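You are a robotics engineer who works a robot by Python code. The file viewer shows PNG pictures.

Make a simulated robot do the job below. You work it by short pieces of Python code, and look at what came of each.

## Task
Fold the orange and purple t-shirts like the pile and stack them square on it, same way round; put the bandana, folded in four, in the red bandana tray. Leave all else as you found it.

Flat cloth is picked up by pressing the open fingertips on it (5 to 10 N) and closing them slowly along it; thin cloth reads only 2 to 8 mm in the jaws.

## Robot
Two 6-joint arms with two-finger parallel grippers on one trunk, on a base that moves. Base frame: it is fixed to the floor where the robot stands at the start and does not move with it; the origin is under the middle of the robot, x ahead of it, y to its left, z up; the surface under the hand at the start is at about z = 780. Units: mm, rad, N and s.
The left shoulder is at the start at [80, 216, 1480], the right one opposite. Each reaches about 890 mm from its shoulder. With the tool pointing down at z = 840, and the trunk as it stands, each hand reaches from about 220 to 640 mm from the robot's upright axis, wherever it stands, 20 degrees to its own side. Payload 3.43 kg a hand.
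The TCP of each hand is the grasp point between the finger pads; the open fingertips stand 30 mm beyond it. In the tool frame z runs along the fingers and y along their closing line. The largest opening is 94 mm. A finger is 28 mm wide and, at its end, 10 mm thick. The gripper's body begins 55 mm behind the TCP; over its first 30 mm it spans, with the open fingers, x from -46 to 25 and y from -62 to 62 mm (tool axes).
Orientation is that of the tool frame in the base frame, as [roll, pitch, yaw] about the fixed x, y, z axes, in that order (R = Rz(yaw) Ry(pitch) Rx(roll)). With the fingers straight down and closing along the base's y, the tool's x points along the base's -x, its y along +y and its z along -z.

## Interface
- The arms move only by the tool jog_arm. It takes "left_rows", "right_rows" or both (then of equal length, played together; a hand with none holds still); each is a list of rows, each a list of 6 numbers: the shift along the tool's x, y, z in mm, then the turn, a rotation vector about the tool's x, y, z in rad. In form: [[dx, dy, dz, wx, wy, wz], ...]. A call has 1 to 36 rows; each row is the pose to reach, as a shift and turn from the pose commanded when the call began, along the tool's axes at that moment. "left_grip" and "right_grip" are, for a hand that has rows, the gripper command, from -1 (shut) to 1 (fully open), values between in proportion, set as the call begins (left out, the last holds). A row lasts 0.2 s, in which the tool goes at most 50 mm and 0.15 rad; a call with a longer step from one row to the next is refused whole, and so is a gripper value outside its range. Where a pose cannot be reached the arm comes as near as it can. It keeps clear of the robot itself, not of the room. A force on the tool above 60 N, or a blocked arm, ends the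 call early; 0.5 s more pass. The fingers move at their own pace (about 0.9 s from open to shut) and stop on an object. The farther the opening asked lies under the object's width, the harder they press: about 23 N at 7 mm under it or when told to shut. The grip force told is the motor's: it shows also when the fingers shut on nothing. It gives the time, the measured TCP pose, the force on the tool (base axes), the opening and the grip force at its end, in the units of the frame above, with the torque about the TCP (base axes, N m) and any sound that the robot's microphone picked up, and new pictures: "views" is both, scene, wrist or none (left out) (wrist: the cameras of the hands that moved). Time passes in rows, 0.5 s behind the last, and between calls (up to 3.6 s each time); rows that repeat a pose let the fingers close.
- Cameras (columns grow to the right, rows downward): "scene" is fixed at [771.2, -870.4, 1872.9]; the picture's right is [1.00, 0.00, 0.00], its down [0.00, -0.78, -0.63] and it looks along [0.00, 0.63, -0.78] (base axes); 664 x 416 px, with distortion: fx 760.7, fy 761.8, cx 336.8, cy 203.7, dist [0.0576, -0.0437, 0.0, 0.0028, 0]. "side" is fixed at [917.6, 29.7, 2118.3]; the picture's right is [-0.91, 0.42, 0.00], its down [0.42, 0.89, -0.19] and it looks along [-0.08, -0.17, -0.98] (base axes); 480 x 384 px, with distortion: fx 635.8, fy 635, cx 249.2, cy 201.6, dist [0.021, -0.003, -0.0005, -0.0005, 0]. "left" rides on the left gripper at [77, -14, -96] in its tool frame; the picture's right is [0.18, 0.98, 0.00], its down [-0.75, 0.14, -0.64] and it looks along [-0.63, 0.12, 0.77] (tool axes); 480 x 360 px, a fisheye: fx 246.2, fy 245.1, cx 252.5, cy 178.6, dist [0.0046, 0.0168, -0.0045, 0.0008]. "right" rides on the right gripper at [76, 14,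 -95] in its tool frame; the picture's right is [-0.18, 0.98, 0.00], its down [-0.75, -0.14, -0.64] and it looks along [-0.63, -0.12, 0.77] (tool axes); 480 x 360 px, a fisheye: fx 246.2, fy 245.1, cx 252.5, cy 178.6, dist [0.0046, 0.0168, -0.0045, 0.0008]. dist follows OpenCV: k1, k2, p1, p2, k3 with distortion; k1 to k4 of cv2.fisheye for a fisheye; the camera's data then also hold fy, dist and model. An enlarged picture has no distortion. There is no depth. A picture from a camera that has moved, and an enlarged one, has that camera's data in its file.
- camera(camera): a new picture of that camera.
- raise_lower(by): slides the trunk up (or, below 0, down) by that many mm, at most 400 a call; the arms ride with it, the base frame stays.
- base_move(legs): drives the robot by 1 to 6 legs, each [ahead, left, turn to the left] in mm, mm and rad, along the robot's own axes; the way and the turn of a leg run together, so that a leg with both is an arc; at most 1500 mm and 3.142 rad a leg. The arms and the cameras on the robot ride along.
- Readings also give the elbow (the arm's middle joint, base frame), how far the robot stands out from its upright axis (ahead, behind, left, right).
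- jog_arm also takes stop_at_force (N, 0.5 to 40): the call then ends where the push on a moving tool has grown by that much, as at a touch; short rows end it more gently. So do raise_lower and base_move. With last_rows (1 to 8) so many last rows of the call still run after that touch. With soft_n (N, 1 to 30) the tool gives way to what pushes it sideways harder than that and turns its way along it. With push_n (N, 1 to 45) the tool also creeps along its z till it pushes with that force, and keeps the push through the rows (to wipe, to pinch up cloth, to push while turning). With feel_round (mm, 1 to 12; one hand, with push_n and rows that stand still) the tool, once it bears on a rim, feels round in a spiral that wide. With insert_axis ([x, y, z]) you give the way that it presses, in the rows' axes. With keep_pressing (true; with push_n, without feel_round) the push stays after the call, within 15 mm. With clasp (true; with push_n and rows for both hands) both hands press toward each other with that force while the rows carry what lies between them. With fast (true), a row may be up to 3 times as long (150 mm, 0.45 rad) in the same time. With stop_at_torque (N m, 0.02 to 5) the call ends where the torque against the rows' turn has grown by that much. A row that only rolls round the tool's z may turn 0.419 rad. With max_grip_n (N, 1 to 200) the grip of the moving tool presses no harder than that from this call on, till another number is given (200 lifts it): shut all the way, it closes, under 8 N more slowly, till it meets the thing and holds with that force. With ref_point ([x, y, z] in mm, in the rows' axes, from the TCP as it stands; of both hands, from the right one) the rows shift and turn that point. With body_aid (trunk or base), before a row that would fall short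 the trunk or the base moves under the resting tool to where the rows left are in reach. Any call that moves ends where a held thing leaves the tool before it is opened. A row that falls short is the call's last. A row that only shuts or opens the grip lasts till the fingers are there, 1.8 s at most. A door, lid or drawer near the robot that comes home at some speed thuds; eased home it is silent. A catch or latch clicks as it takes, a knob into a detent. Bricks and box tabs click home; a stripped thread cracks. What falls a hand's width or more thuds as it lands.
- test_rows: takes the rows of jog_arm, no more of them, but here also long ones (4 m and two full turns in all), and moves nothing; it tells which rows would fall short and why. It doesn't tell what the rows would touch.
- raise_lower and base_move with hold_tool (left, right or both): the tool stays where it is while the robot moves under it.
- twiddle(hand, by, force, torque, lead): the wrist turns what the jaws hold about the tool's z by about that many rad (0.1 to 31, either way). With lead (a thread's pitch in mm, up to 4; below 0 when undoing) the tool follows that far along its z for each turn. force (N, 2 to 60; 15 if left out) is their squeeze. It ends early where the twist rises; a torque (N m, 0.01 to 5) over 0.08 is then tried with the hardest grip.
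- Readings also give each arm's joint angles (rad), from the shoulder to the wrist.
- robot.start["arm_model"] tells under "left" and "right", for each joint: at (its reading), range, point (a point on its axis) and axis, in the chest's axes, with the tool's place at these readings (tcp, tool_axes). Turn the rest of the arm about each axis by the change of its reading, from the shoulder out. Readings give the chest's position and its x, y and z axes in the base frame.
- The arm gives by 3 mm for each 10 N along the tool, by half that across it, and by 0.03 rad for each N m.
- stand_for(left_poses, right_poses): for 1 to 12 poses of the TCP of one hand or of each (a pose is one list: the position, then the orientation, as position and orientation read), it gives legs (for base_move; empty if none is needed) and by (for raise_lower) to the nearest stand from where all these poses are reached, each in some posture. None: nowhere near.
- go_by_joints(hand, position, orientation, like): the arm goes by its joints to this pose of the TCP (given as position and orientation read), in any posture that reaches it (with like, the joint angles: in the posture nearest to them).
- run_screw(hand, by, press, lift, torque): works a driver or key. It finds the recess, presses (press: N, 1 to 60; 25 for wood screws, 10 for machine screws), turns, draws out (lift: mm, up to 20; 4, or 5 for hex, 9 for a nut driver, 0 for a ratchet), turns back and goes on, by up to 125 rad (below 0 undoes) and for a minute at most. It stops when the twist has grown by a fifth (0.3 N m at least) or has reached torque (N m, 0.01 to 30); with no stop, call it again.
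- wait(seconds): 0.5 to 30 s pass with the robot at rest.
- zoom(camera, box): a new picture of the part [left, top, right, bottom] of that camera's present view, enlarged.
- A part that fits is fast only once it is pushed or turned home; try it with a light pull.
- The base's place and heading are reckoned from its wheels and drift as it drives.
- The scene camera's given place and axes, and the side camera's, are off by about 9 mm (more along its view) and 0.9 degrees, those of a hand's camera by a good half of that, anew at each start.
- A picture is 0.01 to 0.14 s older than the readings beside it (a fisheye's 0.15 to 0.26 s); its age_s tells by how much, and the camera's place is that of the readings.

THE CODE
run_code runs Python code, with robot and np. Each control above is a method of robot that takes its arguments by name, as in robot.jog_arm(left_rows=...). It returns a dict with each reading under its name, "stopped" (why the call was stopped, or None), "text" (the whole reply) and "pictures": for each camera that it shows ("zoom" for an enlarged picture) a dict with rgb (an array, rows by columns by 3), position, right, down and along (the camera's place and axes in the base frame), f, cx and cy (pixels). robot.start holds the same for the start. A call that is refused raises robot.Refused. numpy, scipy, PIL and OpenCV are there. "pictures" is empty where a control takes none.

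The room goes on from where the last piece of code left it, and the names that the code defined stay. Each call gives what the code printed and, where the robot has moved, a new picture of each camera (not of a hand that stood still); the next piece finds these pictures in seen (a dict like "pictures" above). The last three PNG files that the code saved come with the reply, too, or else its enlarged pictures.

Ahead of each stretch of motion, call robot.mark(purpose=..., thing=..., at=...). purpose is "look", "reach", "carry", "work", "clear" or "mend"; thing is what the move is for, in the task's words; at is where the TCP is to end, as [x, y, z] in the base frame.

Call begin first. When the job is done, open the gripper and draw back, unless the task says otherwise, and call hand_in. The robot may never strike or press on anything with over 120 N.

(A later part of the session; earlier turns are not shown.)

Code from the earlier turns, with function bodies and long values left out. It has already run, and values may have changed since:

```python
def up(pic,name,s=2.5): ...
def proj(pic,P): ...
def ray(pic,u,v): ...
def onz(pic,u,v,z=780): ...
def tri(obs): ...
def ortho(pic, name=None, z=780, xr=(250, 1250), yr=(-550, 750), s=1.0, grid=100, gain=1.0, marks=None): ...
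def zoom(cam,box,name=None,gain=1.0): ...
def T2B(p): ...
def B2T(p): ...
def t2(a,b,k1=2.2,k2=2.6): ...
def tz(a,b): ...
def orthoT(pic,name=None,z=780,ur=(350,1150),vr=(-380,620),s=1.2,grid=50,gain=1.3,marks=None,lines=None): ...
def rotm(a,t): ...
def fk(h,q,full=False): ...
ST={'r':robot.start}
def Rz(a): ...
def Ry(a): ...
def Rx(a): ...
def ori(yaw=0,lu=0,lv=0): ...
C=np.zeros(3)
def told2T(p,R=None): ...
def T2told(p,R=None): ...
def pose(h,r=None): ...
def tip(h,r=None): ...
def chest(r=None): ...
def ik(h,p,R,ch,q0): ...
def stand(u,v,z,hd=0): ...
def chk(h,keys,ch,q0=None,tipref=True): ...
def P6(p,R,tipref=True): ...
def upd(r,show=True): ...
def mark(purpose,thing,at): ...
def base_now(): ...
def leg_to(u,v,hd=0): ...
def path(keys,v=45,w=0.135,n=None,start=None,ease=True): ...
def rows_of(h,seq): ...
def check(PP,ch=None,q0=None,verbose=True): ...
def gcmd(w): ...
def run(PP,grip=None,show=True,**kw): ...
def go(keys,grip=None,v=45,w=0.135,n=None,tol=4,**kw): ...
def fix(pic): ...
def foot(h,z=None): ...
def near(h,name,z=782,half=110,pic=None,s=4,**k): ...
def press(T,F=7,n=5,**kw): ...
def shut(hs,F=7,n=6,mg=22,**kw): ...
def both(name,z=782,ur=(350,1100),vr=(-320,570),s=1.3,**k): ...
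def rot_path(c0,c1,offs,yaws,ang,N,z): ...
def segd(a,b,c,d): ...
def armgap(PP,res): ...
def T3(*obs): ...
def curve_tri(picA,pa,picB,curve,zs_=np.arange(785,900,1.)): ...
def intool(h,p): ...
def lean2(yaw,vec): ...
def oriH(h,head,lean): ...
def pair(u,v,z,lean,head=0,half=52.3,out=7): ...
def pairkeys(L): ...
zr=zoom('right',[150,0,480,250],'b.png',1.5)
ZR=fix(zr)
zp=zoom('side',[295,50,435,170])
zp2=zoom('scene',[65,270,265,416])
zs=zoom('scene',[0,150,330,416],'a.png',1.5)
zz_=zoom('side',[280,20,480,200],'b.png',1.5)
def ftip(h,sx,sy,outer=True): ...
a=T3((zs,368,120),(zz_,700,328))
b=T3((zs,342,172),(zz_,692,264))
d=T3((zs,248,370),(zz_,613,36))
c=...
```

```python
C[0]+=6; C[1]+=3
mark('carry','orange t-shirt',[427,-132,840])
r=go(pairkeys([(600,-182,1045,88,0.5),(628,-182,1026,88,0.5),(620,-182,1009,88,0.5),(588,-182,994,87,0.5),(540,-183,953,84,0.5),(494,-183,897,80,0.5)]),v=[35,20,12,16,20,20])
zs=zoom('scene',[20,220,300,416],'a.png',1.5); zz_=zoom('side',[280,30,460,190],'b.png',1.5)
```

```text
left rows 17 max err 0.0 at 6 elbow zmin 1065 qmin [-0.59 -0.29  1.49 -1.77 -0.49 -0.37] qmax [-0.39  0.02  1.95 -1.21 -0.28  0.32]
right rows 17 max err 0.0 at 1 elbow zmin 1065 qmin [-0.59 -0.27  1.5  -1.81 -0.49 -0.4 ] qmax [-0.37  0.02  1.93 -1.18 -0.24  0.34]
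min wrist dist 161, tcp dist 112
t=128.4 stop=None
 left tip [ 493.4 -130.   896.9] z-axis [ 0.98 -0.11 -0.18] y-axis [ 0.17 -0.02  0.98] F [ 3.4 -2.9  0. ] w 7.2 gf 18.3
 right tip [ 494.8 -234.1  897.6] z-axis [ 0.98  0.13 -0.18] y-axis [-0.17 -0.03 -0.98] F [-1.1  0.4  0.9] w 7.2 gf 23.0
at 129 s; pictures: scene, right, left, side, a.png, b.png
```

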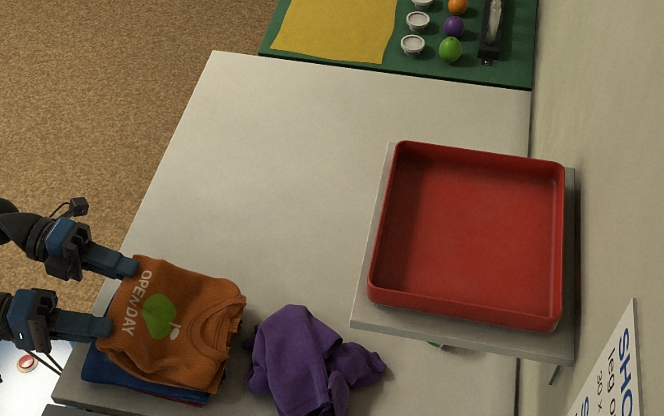

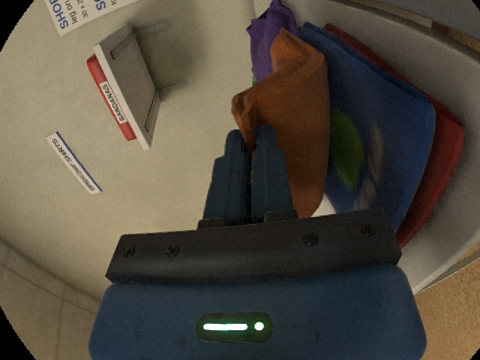

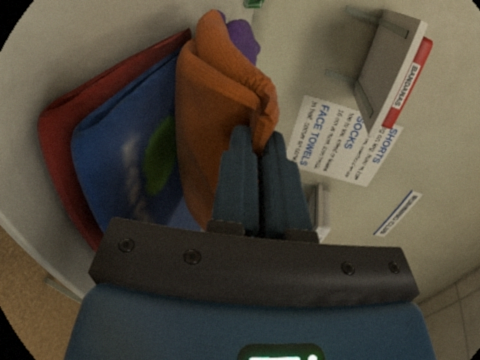

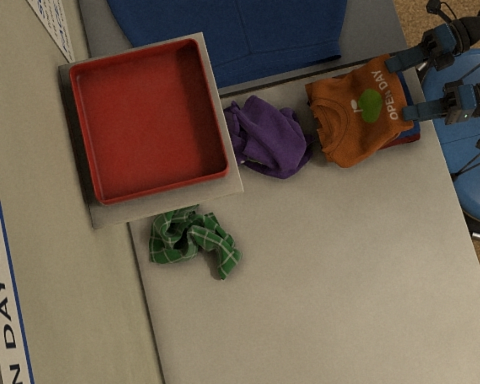

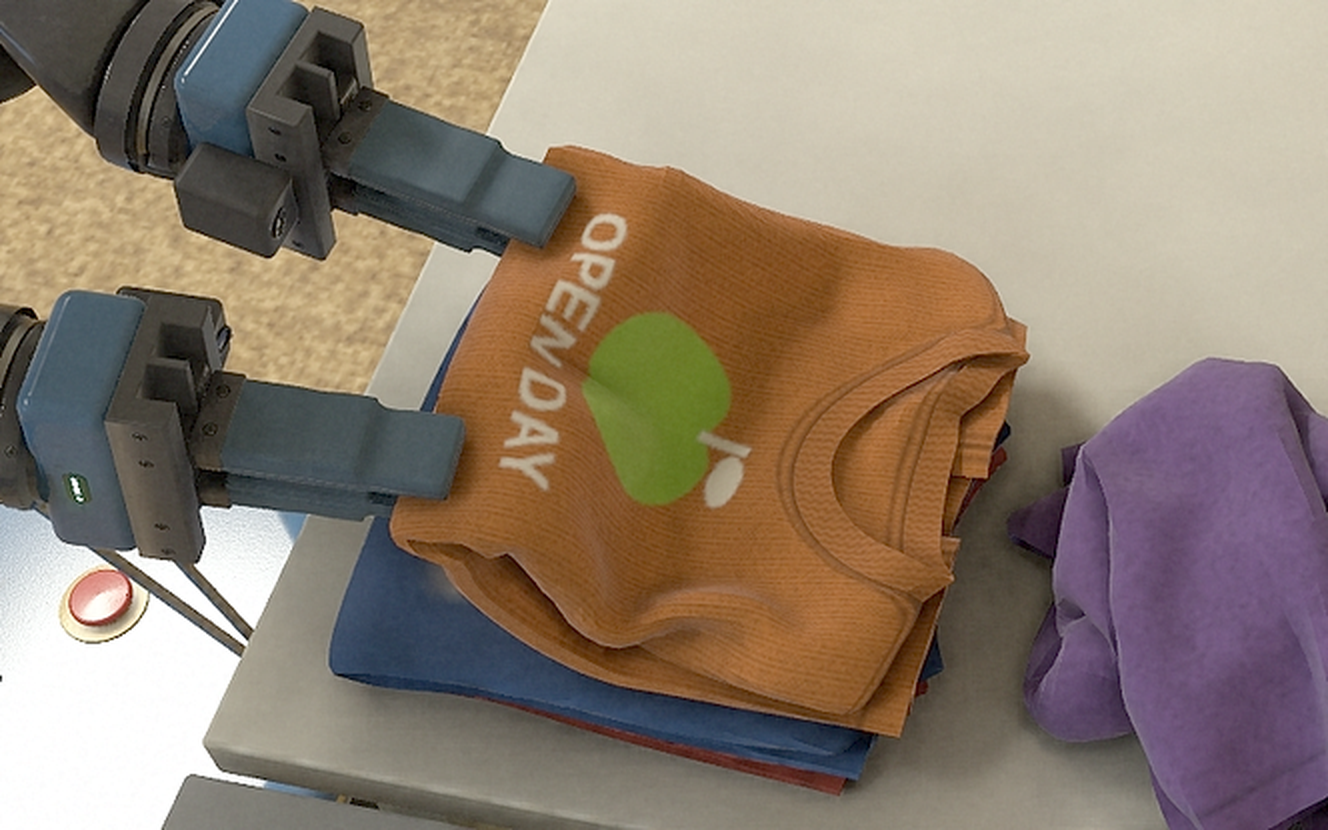

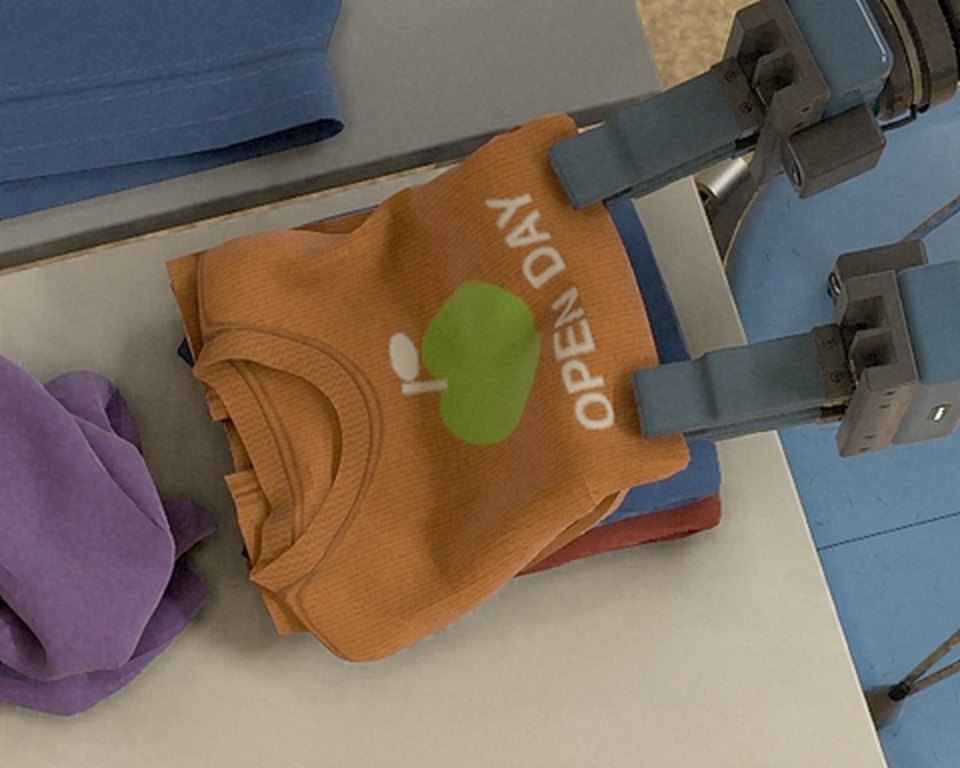

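```python
print(T3((zs,575,180),(zz_,644,436)),T3((zs,545,246),(zz_,634,372)),T3((zs,463,420),(zz_,576,208)),T3((zs,447,497),(zz_,550,150)))
print(ftip('left',1,1).round(),ftip('left',-1,1).round(),ftip('right',-1,-1).round(),ftip('right',1,-1).round())
print('hem R',T3((zs,902,737),(zz_,167,263)),'hem L',T3((zs,1026,326),(zz_,277,634)))
print('collar R',T3((zs,953,578),(zz_,193,370)),'collar L',T3((zs,1028,360),(zz_,250,579)))
print('nose R',T3((zs,392,535),(zz_,568,115)),'nose L',T3((zs,553,148),(zz_,688,465)))
PILE=[[(434,-104),(434,-275),(630,-274),(656,-232),(654,-133),(630,-96),(434,-104)]]
orthoT(zz_,'a.png',z=825,ur=(400,720),vr=(-320,-40),s=3,grid=20,lines=PILE); orthoT(zs,'b.png',z=825,ur=(400,720),vr=(-320,-40),s=3,grid=20,lines=PILE)
```

```text
(array([ 497., -116.,  906.]), array([0.1, 0.1])) (array([ 493., -143.,  905.]), array([1.6, 1.6])) (array([ 494., -218.,  908.]), array([0.5, 0.5])) (array([ 497., -246.,  906.]), array([0.6, 0.6]))
[ 497. -116.  910.] [ 494. -144.  910.] [ 495. -220.  911.] [ 499. -248.  911.]
hem R (array([ 652., -268.,  825.]), array([0.4, 0.4])) hem L (array([650., -93., 816.]), array([0.1, 0.1]))
collar R (array([ 657., -213.,  839.]), array([0.1, 0.1])) collar L (array([ 658., -116.,  832.]), array([0.5, 0.5]))
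nose R (array([ 483., -261.,  902.]), array([0., 0.])) nose L (array([ 481., -100.,  901.]), array([0.4, 0.4]))
at 129 s; pictures: a.png, b.png
```

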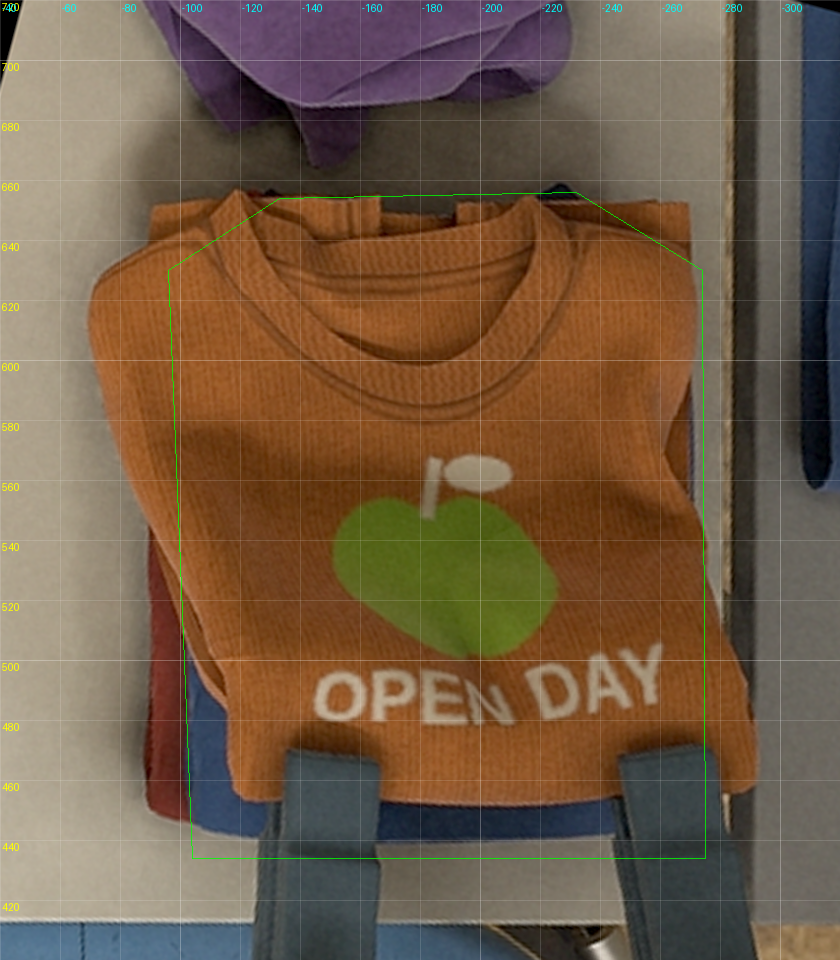

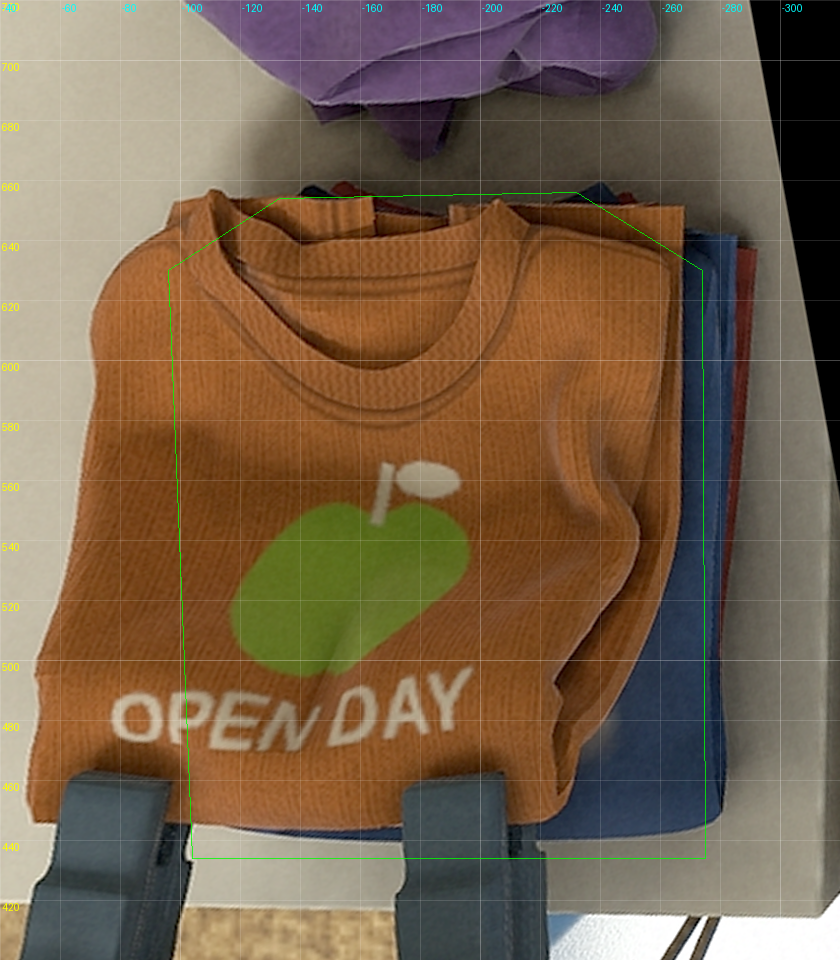

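```python
mark('carry','orange t-shirt',[426,-131,840])
r=go(pairkeys([(468,-186,856,78,0.5),(455,-186,835,77,0.5)]),v=[16,9])
zs=zoom('scene',[40,250,280,416],'a.png',1.5); zz_=zoom('side',[290,40,450,180],'b.png',1.5); zl=zoom('left',[100,0,330,200],'c.png',1.6)
```

```text
left rows 7 max err 0.0 at 1 elbow zmin 1067 qmin [-0.7  -0.23  1.31 -1.88 -0.61  0.34] qmax [-0.61 -0.22  1.47 -1.78 -0.51  0.52]
right rows 7 max err 0.0 at 1 elbow zmin 1068 qmin [-0.64 -0.24  1.33 -1.97 -0.54  0.37] qmax [-0.57 -0.23  1.48 -1.83 -0.44  0.58]
min wrist dist 160, tcp dist 111
t=130.6 stop=None
 left tip [ 454.7 -133.8  835.1] z-axis [ 0.97 -0.12 -0.22] y-axis [ 0.22 -0.02  0.98] F [ 1.5 -5.4  1.2] w 7.2 gf 18.2
 right tip [ 455.7 -238.2  834.4] z-axis [ 0.97  0.13 -0.22] y-axis [-0.22 -0.03 -0.97] F [1.1 0.1 2.3] w 7.2 gf 23.8
at 131 s; pictures: scene, right, left, side, a.png, b.png, c.png
```

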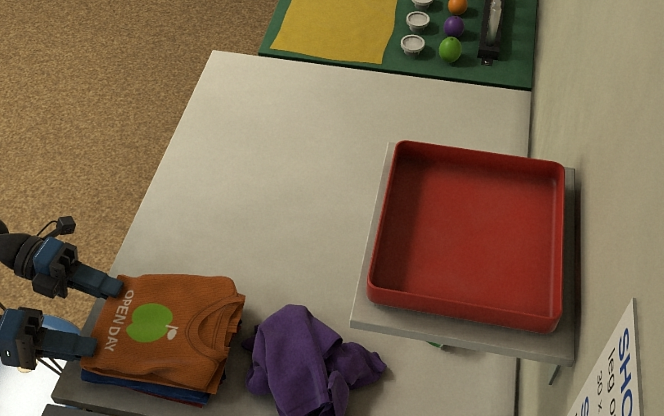

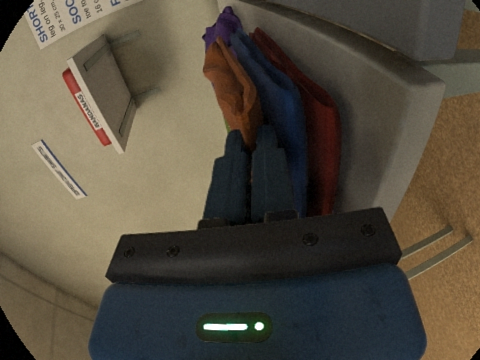

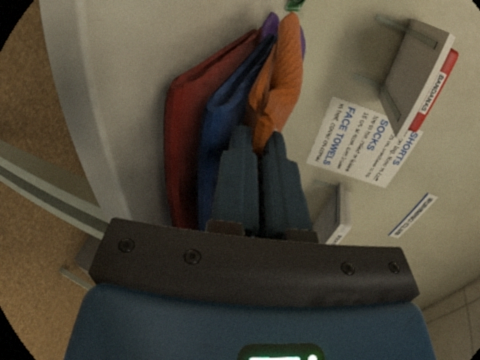

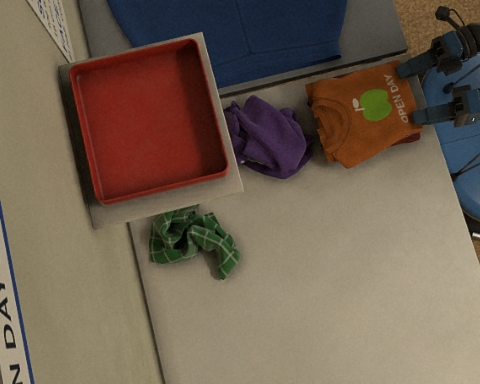

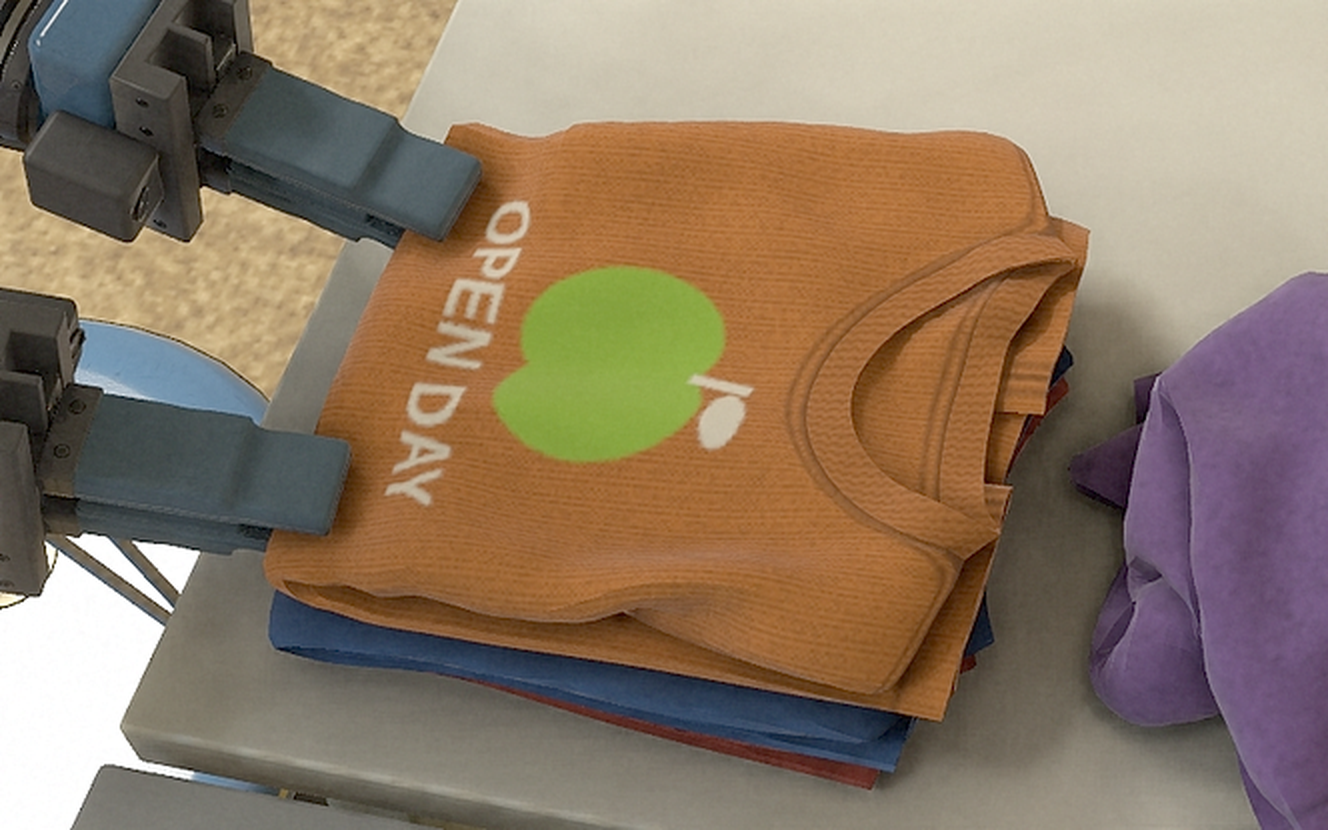

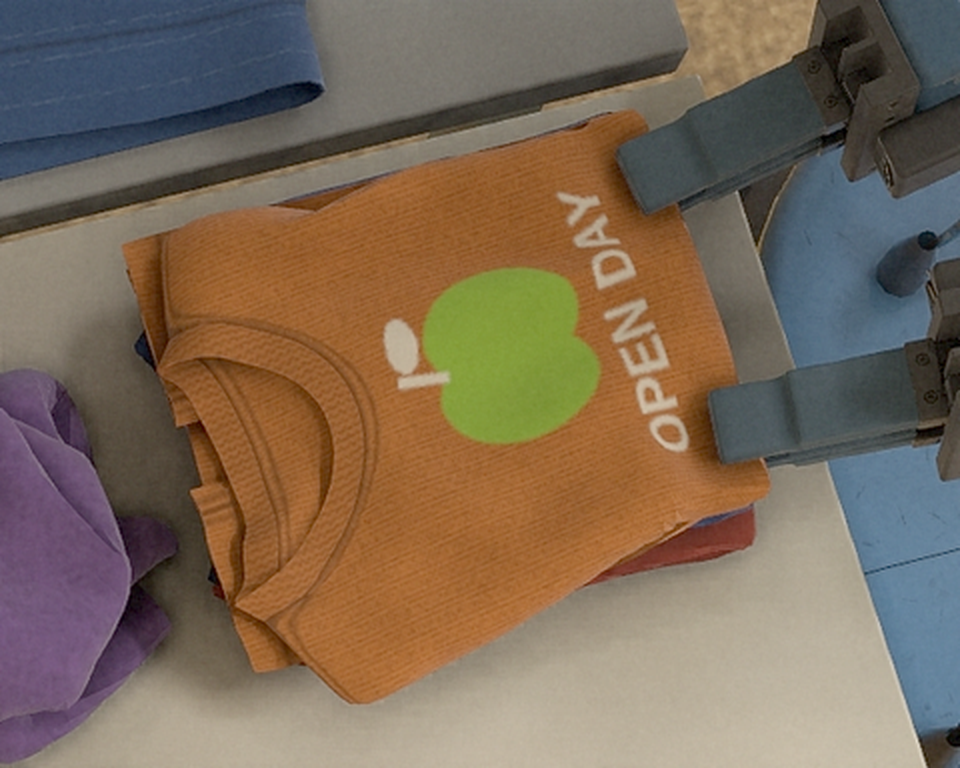

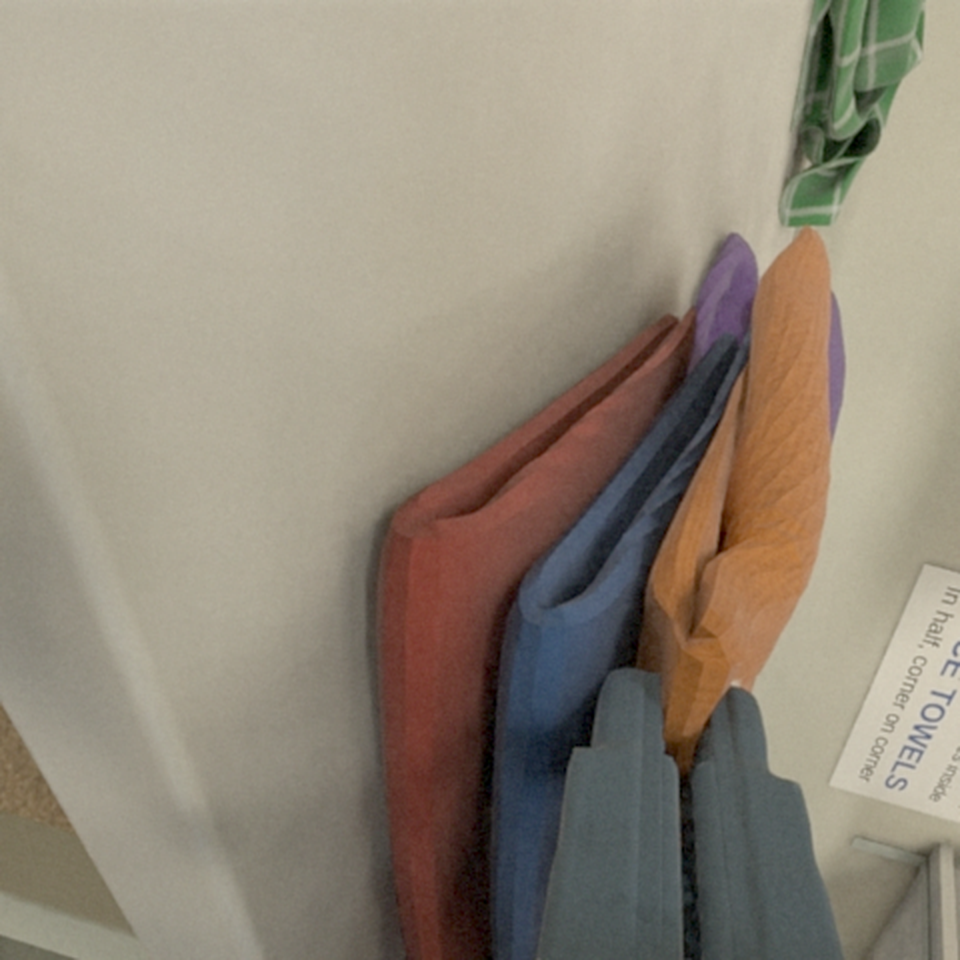

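```python
mark('clear','orange t-shirt',[365,-125,850])
r=go(pairkeys([(455,-186,842,77,0.5),(452,-186,843,77,0.5),(425,-186,842,77,0.5),(395,-186,848,77,0.5)]),grip={'left':26,'right':26},v=[4,3,14,25],max_grip_n=200)
zs=zoom('scene',[40,250,280,416],'a.png',1.5); zz_=zoom('side',[290,40,450,180]); zl=zoom('left',[100,0,330,200],'c.png',1.6)
orthoT(zz_,'b.png',z=832,ur=(400,720),vr=(-320,-40),s=3,grid=20,lines=PILE)
```

```text
left rows 8 max err 0.0 at 5 elbow zmin 1068 qmin [-0.92 -0.35  1.32 -1.89 -0.8   0.43] qmax [-0.7  -0.22  1.45 -1.71 -0.6   0.53]
right rows 8 max err 0.0 at 5 elbow zmin 1068 qmin [-0.86 -0.37  1.34 -1.96 -0.71  0.46] qmax [-0.64 -0.24  1.47 -1.77 -0.53  0.57]
min wrist dist 160, tcp dist 112
t=133.1 stop=None
 left tip [ 395.2 -133.8  847.9] z-axis [ 0.97 -0.11 -0.23] y-axis [ 0.23 -0.03  0.97] F [ 2.2 -2.2  2.2] w 26.3 gf 0.1
 right tip [ 395.4 -238.3  848. ] z-axis [ 0.97  0.13 -0.22] y-axis [-0.22 -0.03 -0.97] F [0.7 0.2 2.4] w 26.3 gf 0.0
at 133 s; pictures: scene, right, left, side, a.png, c.png, b.png
```

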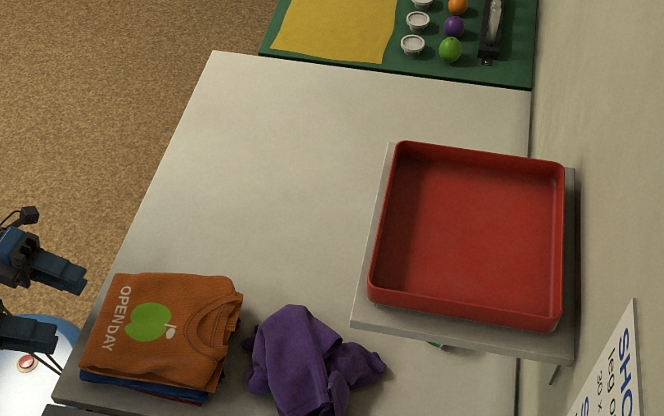

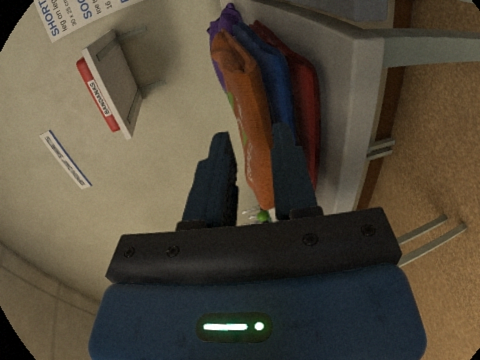

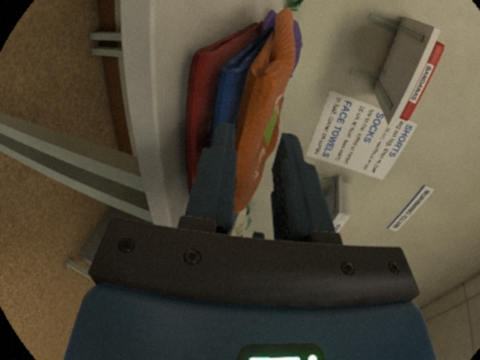

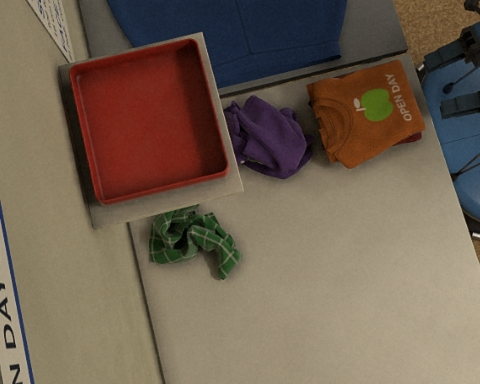

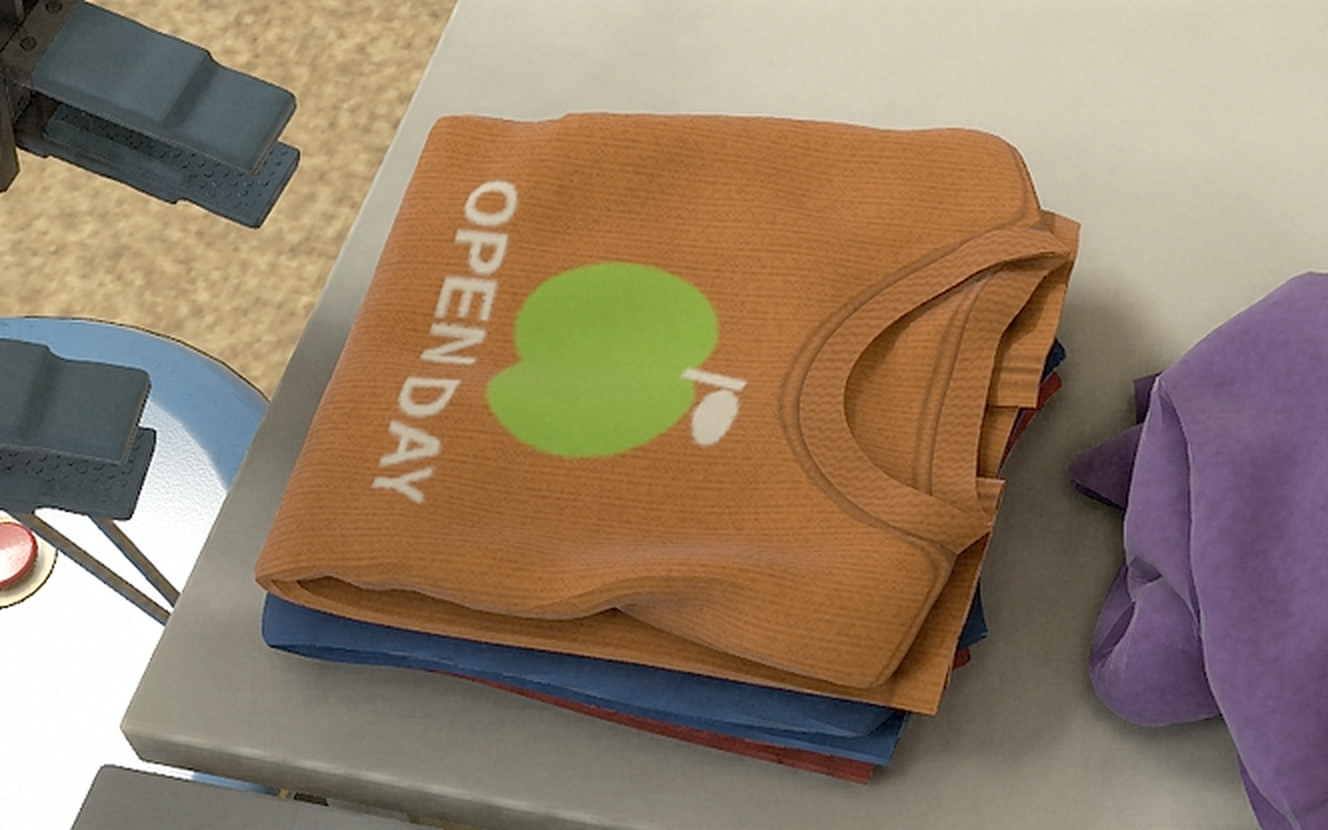

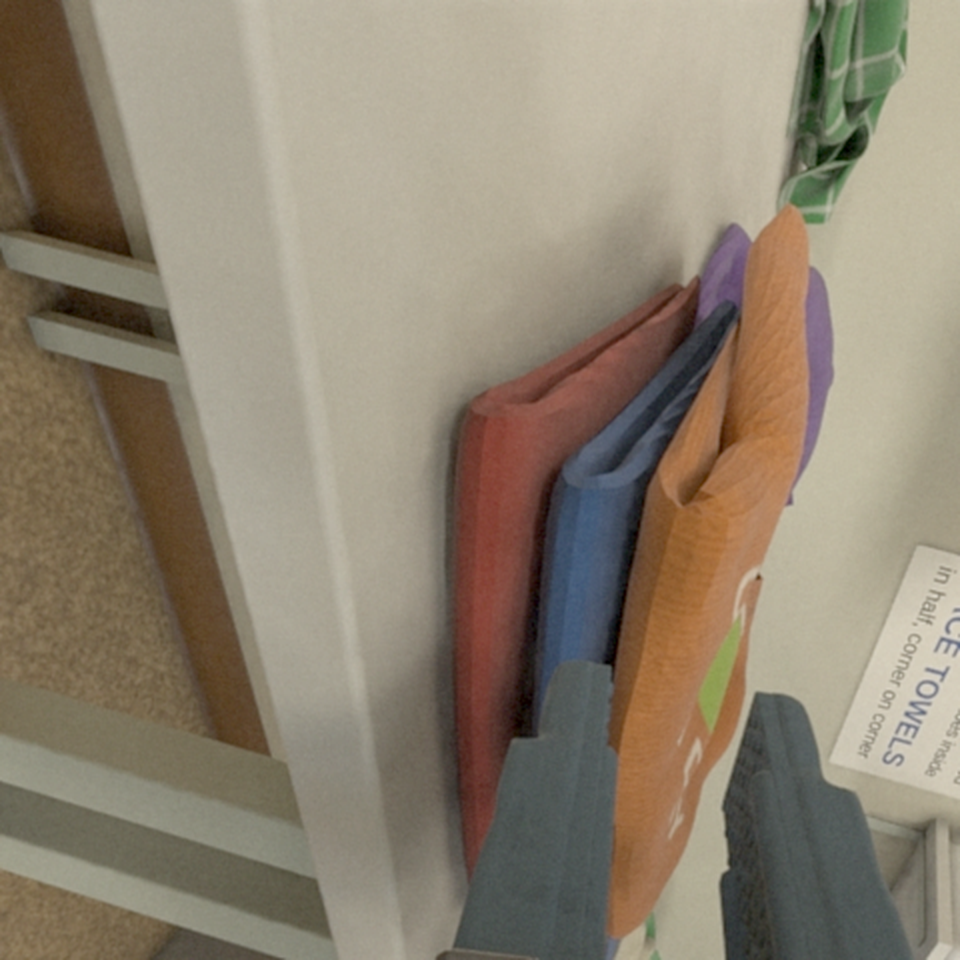

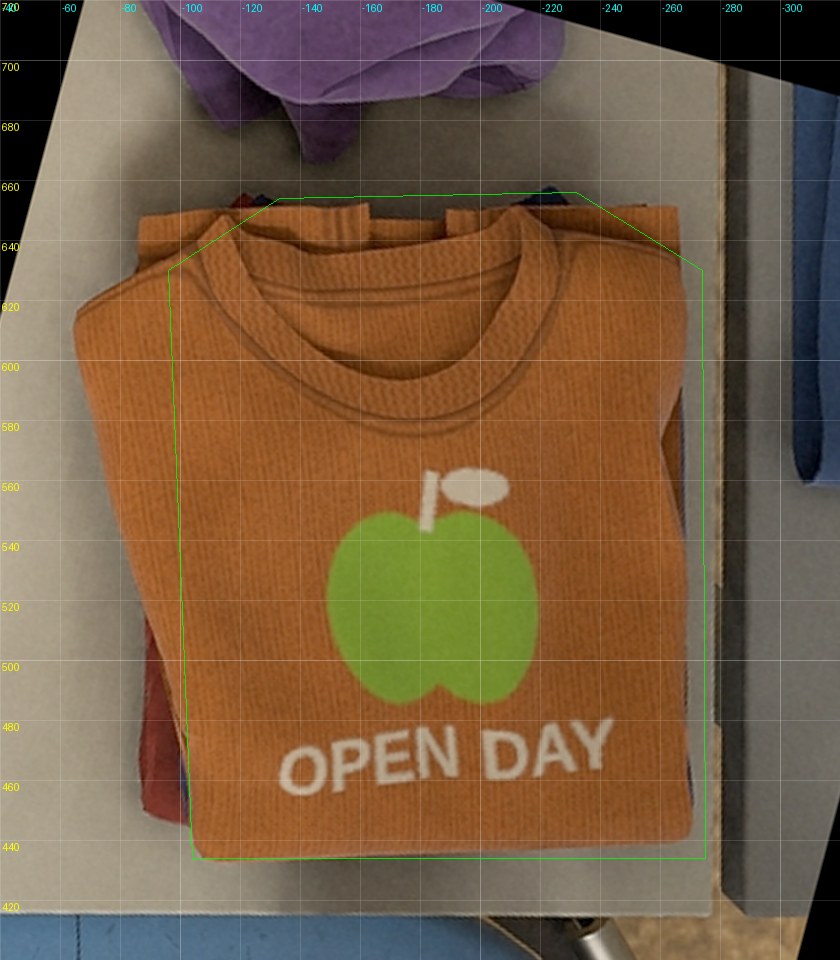

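```python
RP=Rz(-6)@ori(-90,-28,6)
mark('work','orange t-shirt',[580,-74,835])
KL=[([420,-70,880],ori(-95,-60,4)),([560,-25,835],RP),([592,-40,808],RP),([594,-78,808],RP)]
KR=[([400,-245,870],oriH('right',6,70)),([410,-255,900],oriH('right',4,60)),([415,-260,915],oriH('right',2,55)),([420,-260,920],oriH('right',2,55))]
PP=path({'left':KL,'right':KR},v=[45,45,25,10]); bad,res=check(PP); print(armgap(PP,res))
r=run(PP,grip={'left':40})
zs=zoom('scene',[40,250,280,416],'a.png',1.5); zz_=zoom('side',[290,40,450,180],'b.png',1.5); zl=zoom('left',[100,40,400,240],'c.png',1.6)
```

```text
left rows 16 max err 0.0 at 9 elbow zmin 1066 qmin [-0.86 -0.45  1.22 -1.57 -1.12 -1.64] qmax [-0.06  0.24  1.88  0.13 -0.56  0.26]
right rows 16 max err 0.0 at 9 elbow zmin 1079 qmin [-0.85 -0.43  1.52 -1.71 -0.86 -0.72] qmax [-0.65 -0.38  2.   -0.67 -0.66  0.39]
min wrist dist 171, tcp dist 127
[139. 166. 188. 206. 226. 251. 276. 296. 294. 285. 278. 272. 266. 260.
 253. 249.]
t=136.9 stop=None
 left tip [593.7 -77.9 809. ] z-axis [ 0.46 -0.15 -0.88] y-axis [ 0.88 -0.07  0.47] F [0.  0.4 0.6] w 40.3 gf 0.0
 right tip [ 419.8 -259.3  920.6] z-axis [ 0.82  0.03 -0.57] y-axis [-0.57 -0.02 -0.82] F [-0.7  2.1  1.9] w 26.3 gf 0.1
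at 137 s; pictures: scene, right, left, side, a.png, b.png, c.png
```

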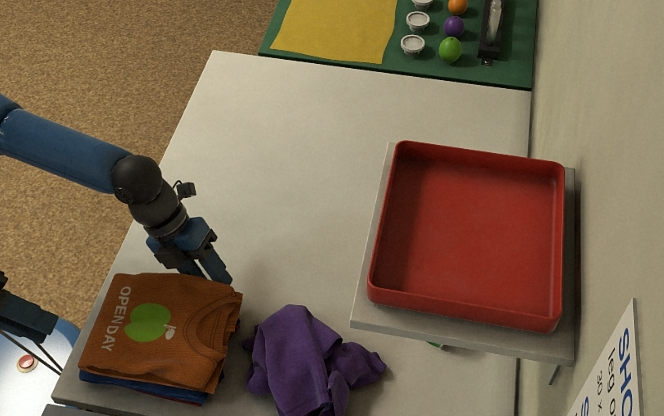

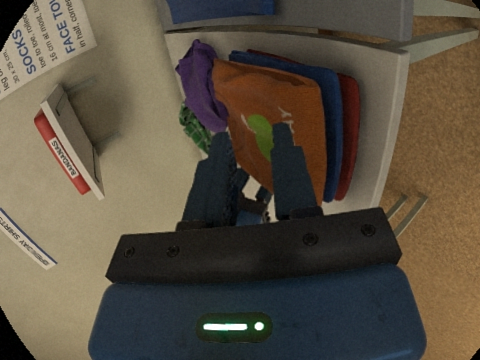

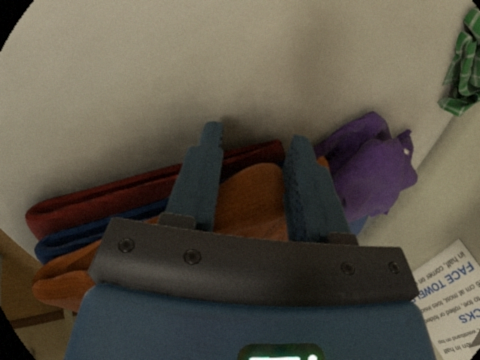

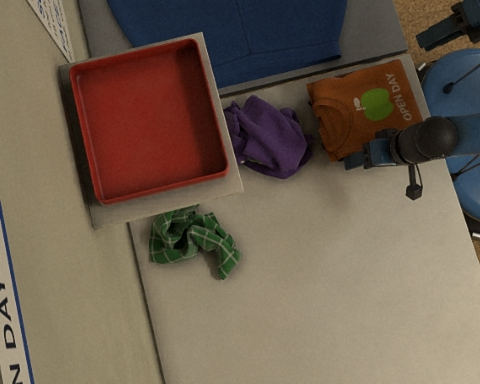

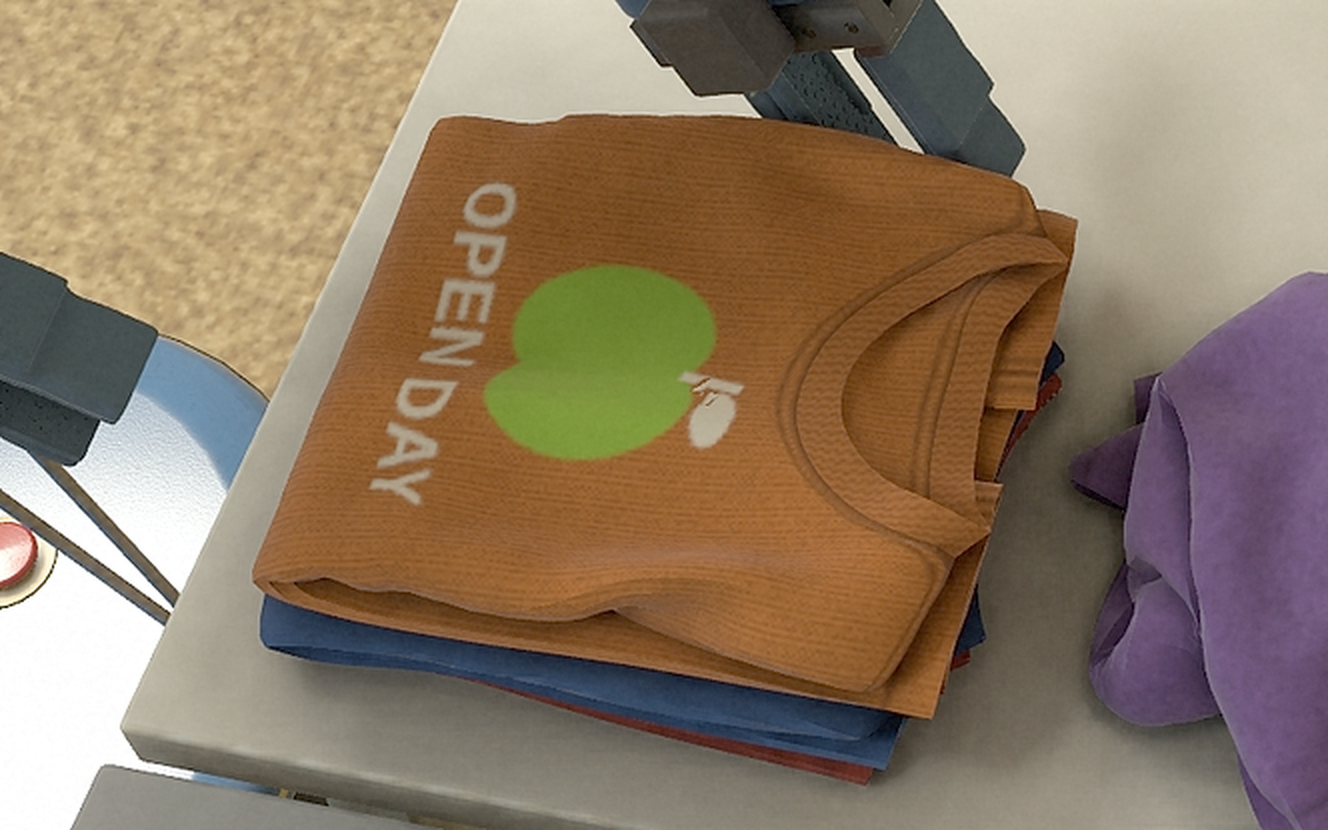

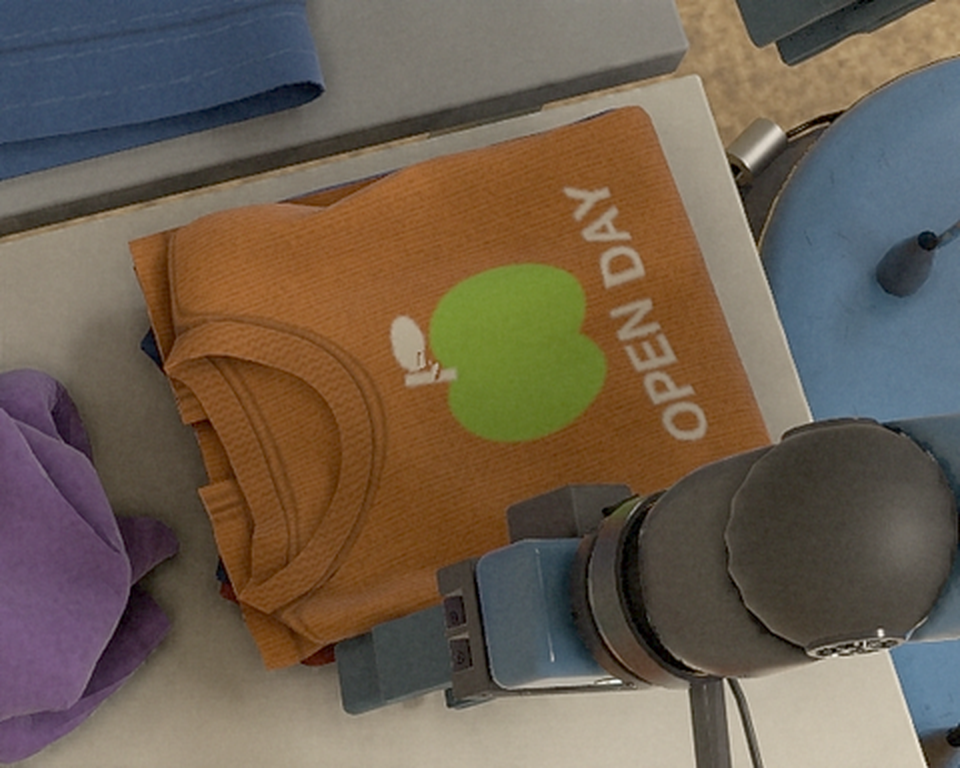

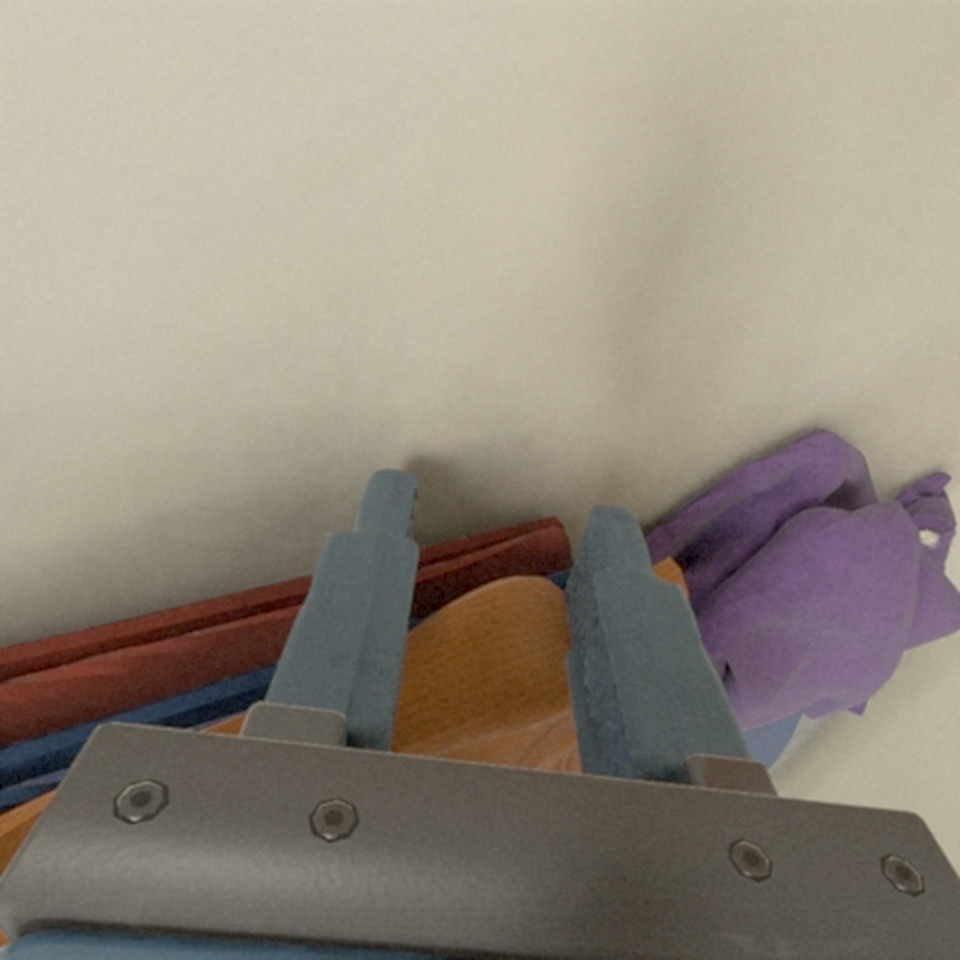

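```python
mark('clear','orange t-shirt',[580,0,850])
r=go({'left':[([594,-55,809],RP),([596,-15,822],Rz(-10)@ori(-85,-24,20))]},v=[12,25])
zs=zoom('scene',[40,250,280,416],'a.png',1.5); zz_=zoom('side',[290,40,450,180]); zl=zoom('left',[100,80,400,280],'c.png',1.6)
orthoT(zz_,'b.png',z=828,ur=(400,720),vr=(-320,-40),s=3,grid=20,lines=PILE)
```

```text
left rows 6 max err 0.0 at 4 elbow zmin 1085 qmin [-0.17  0.23  1.13  0.08 -1.16 -1.88] qmax [ 0.1   0.32  1.24  0.48 -0.97 -1.53]
t=138.6 stop=None
 left tip [596.3 -14.6 821.9] z-axis [ 0.33 -0.4  -0.86] y-axis [ 0.93 -0.01  0.37] F [ 1.6 -1.1 -0.3] w 40.3 gf 0.0
 right tip [ 420.7 -259.4  920.4] z-axis [ 0.82  0.03 -0.57] y-axis [-0.57 -0.02 -0.82] F [-1.   2.4  2.1] w 26.3 gf 0.1
at 139 s; pictures: scene, left, side, a.png, c.png, b.png
```

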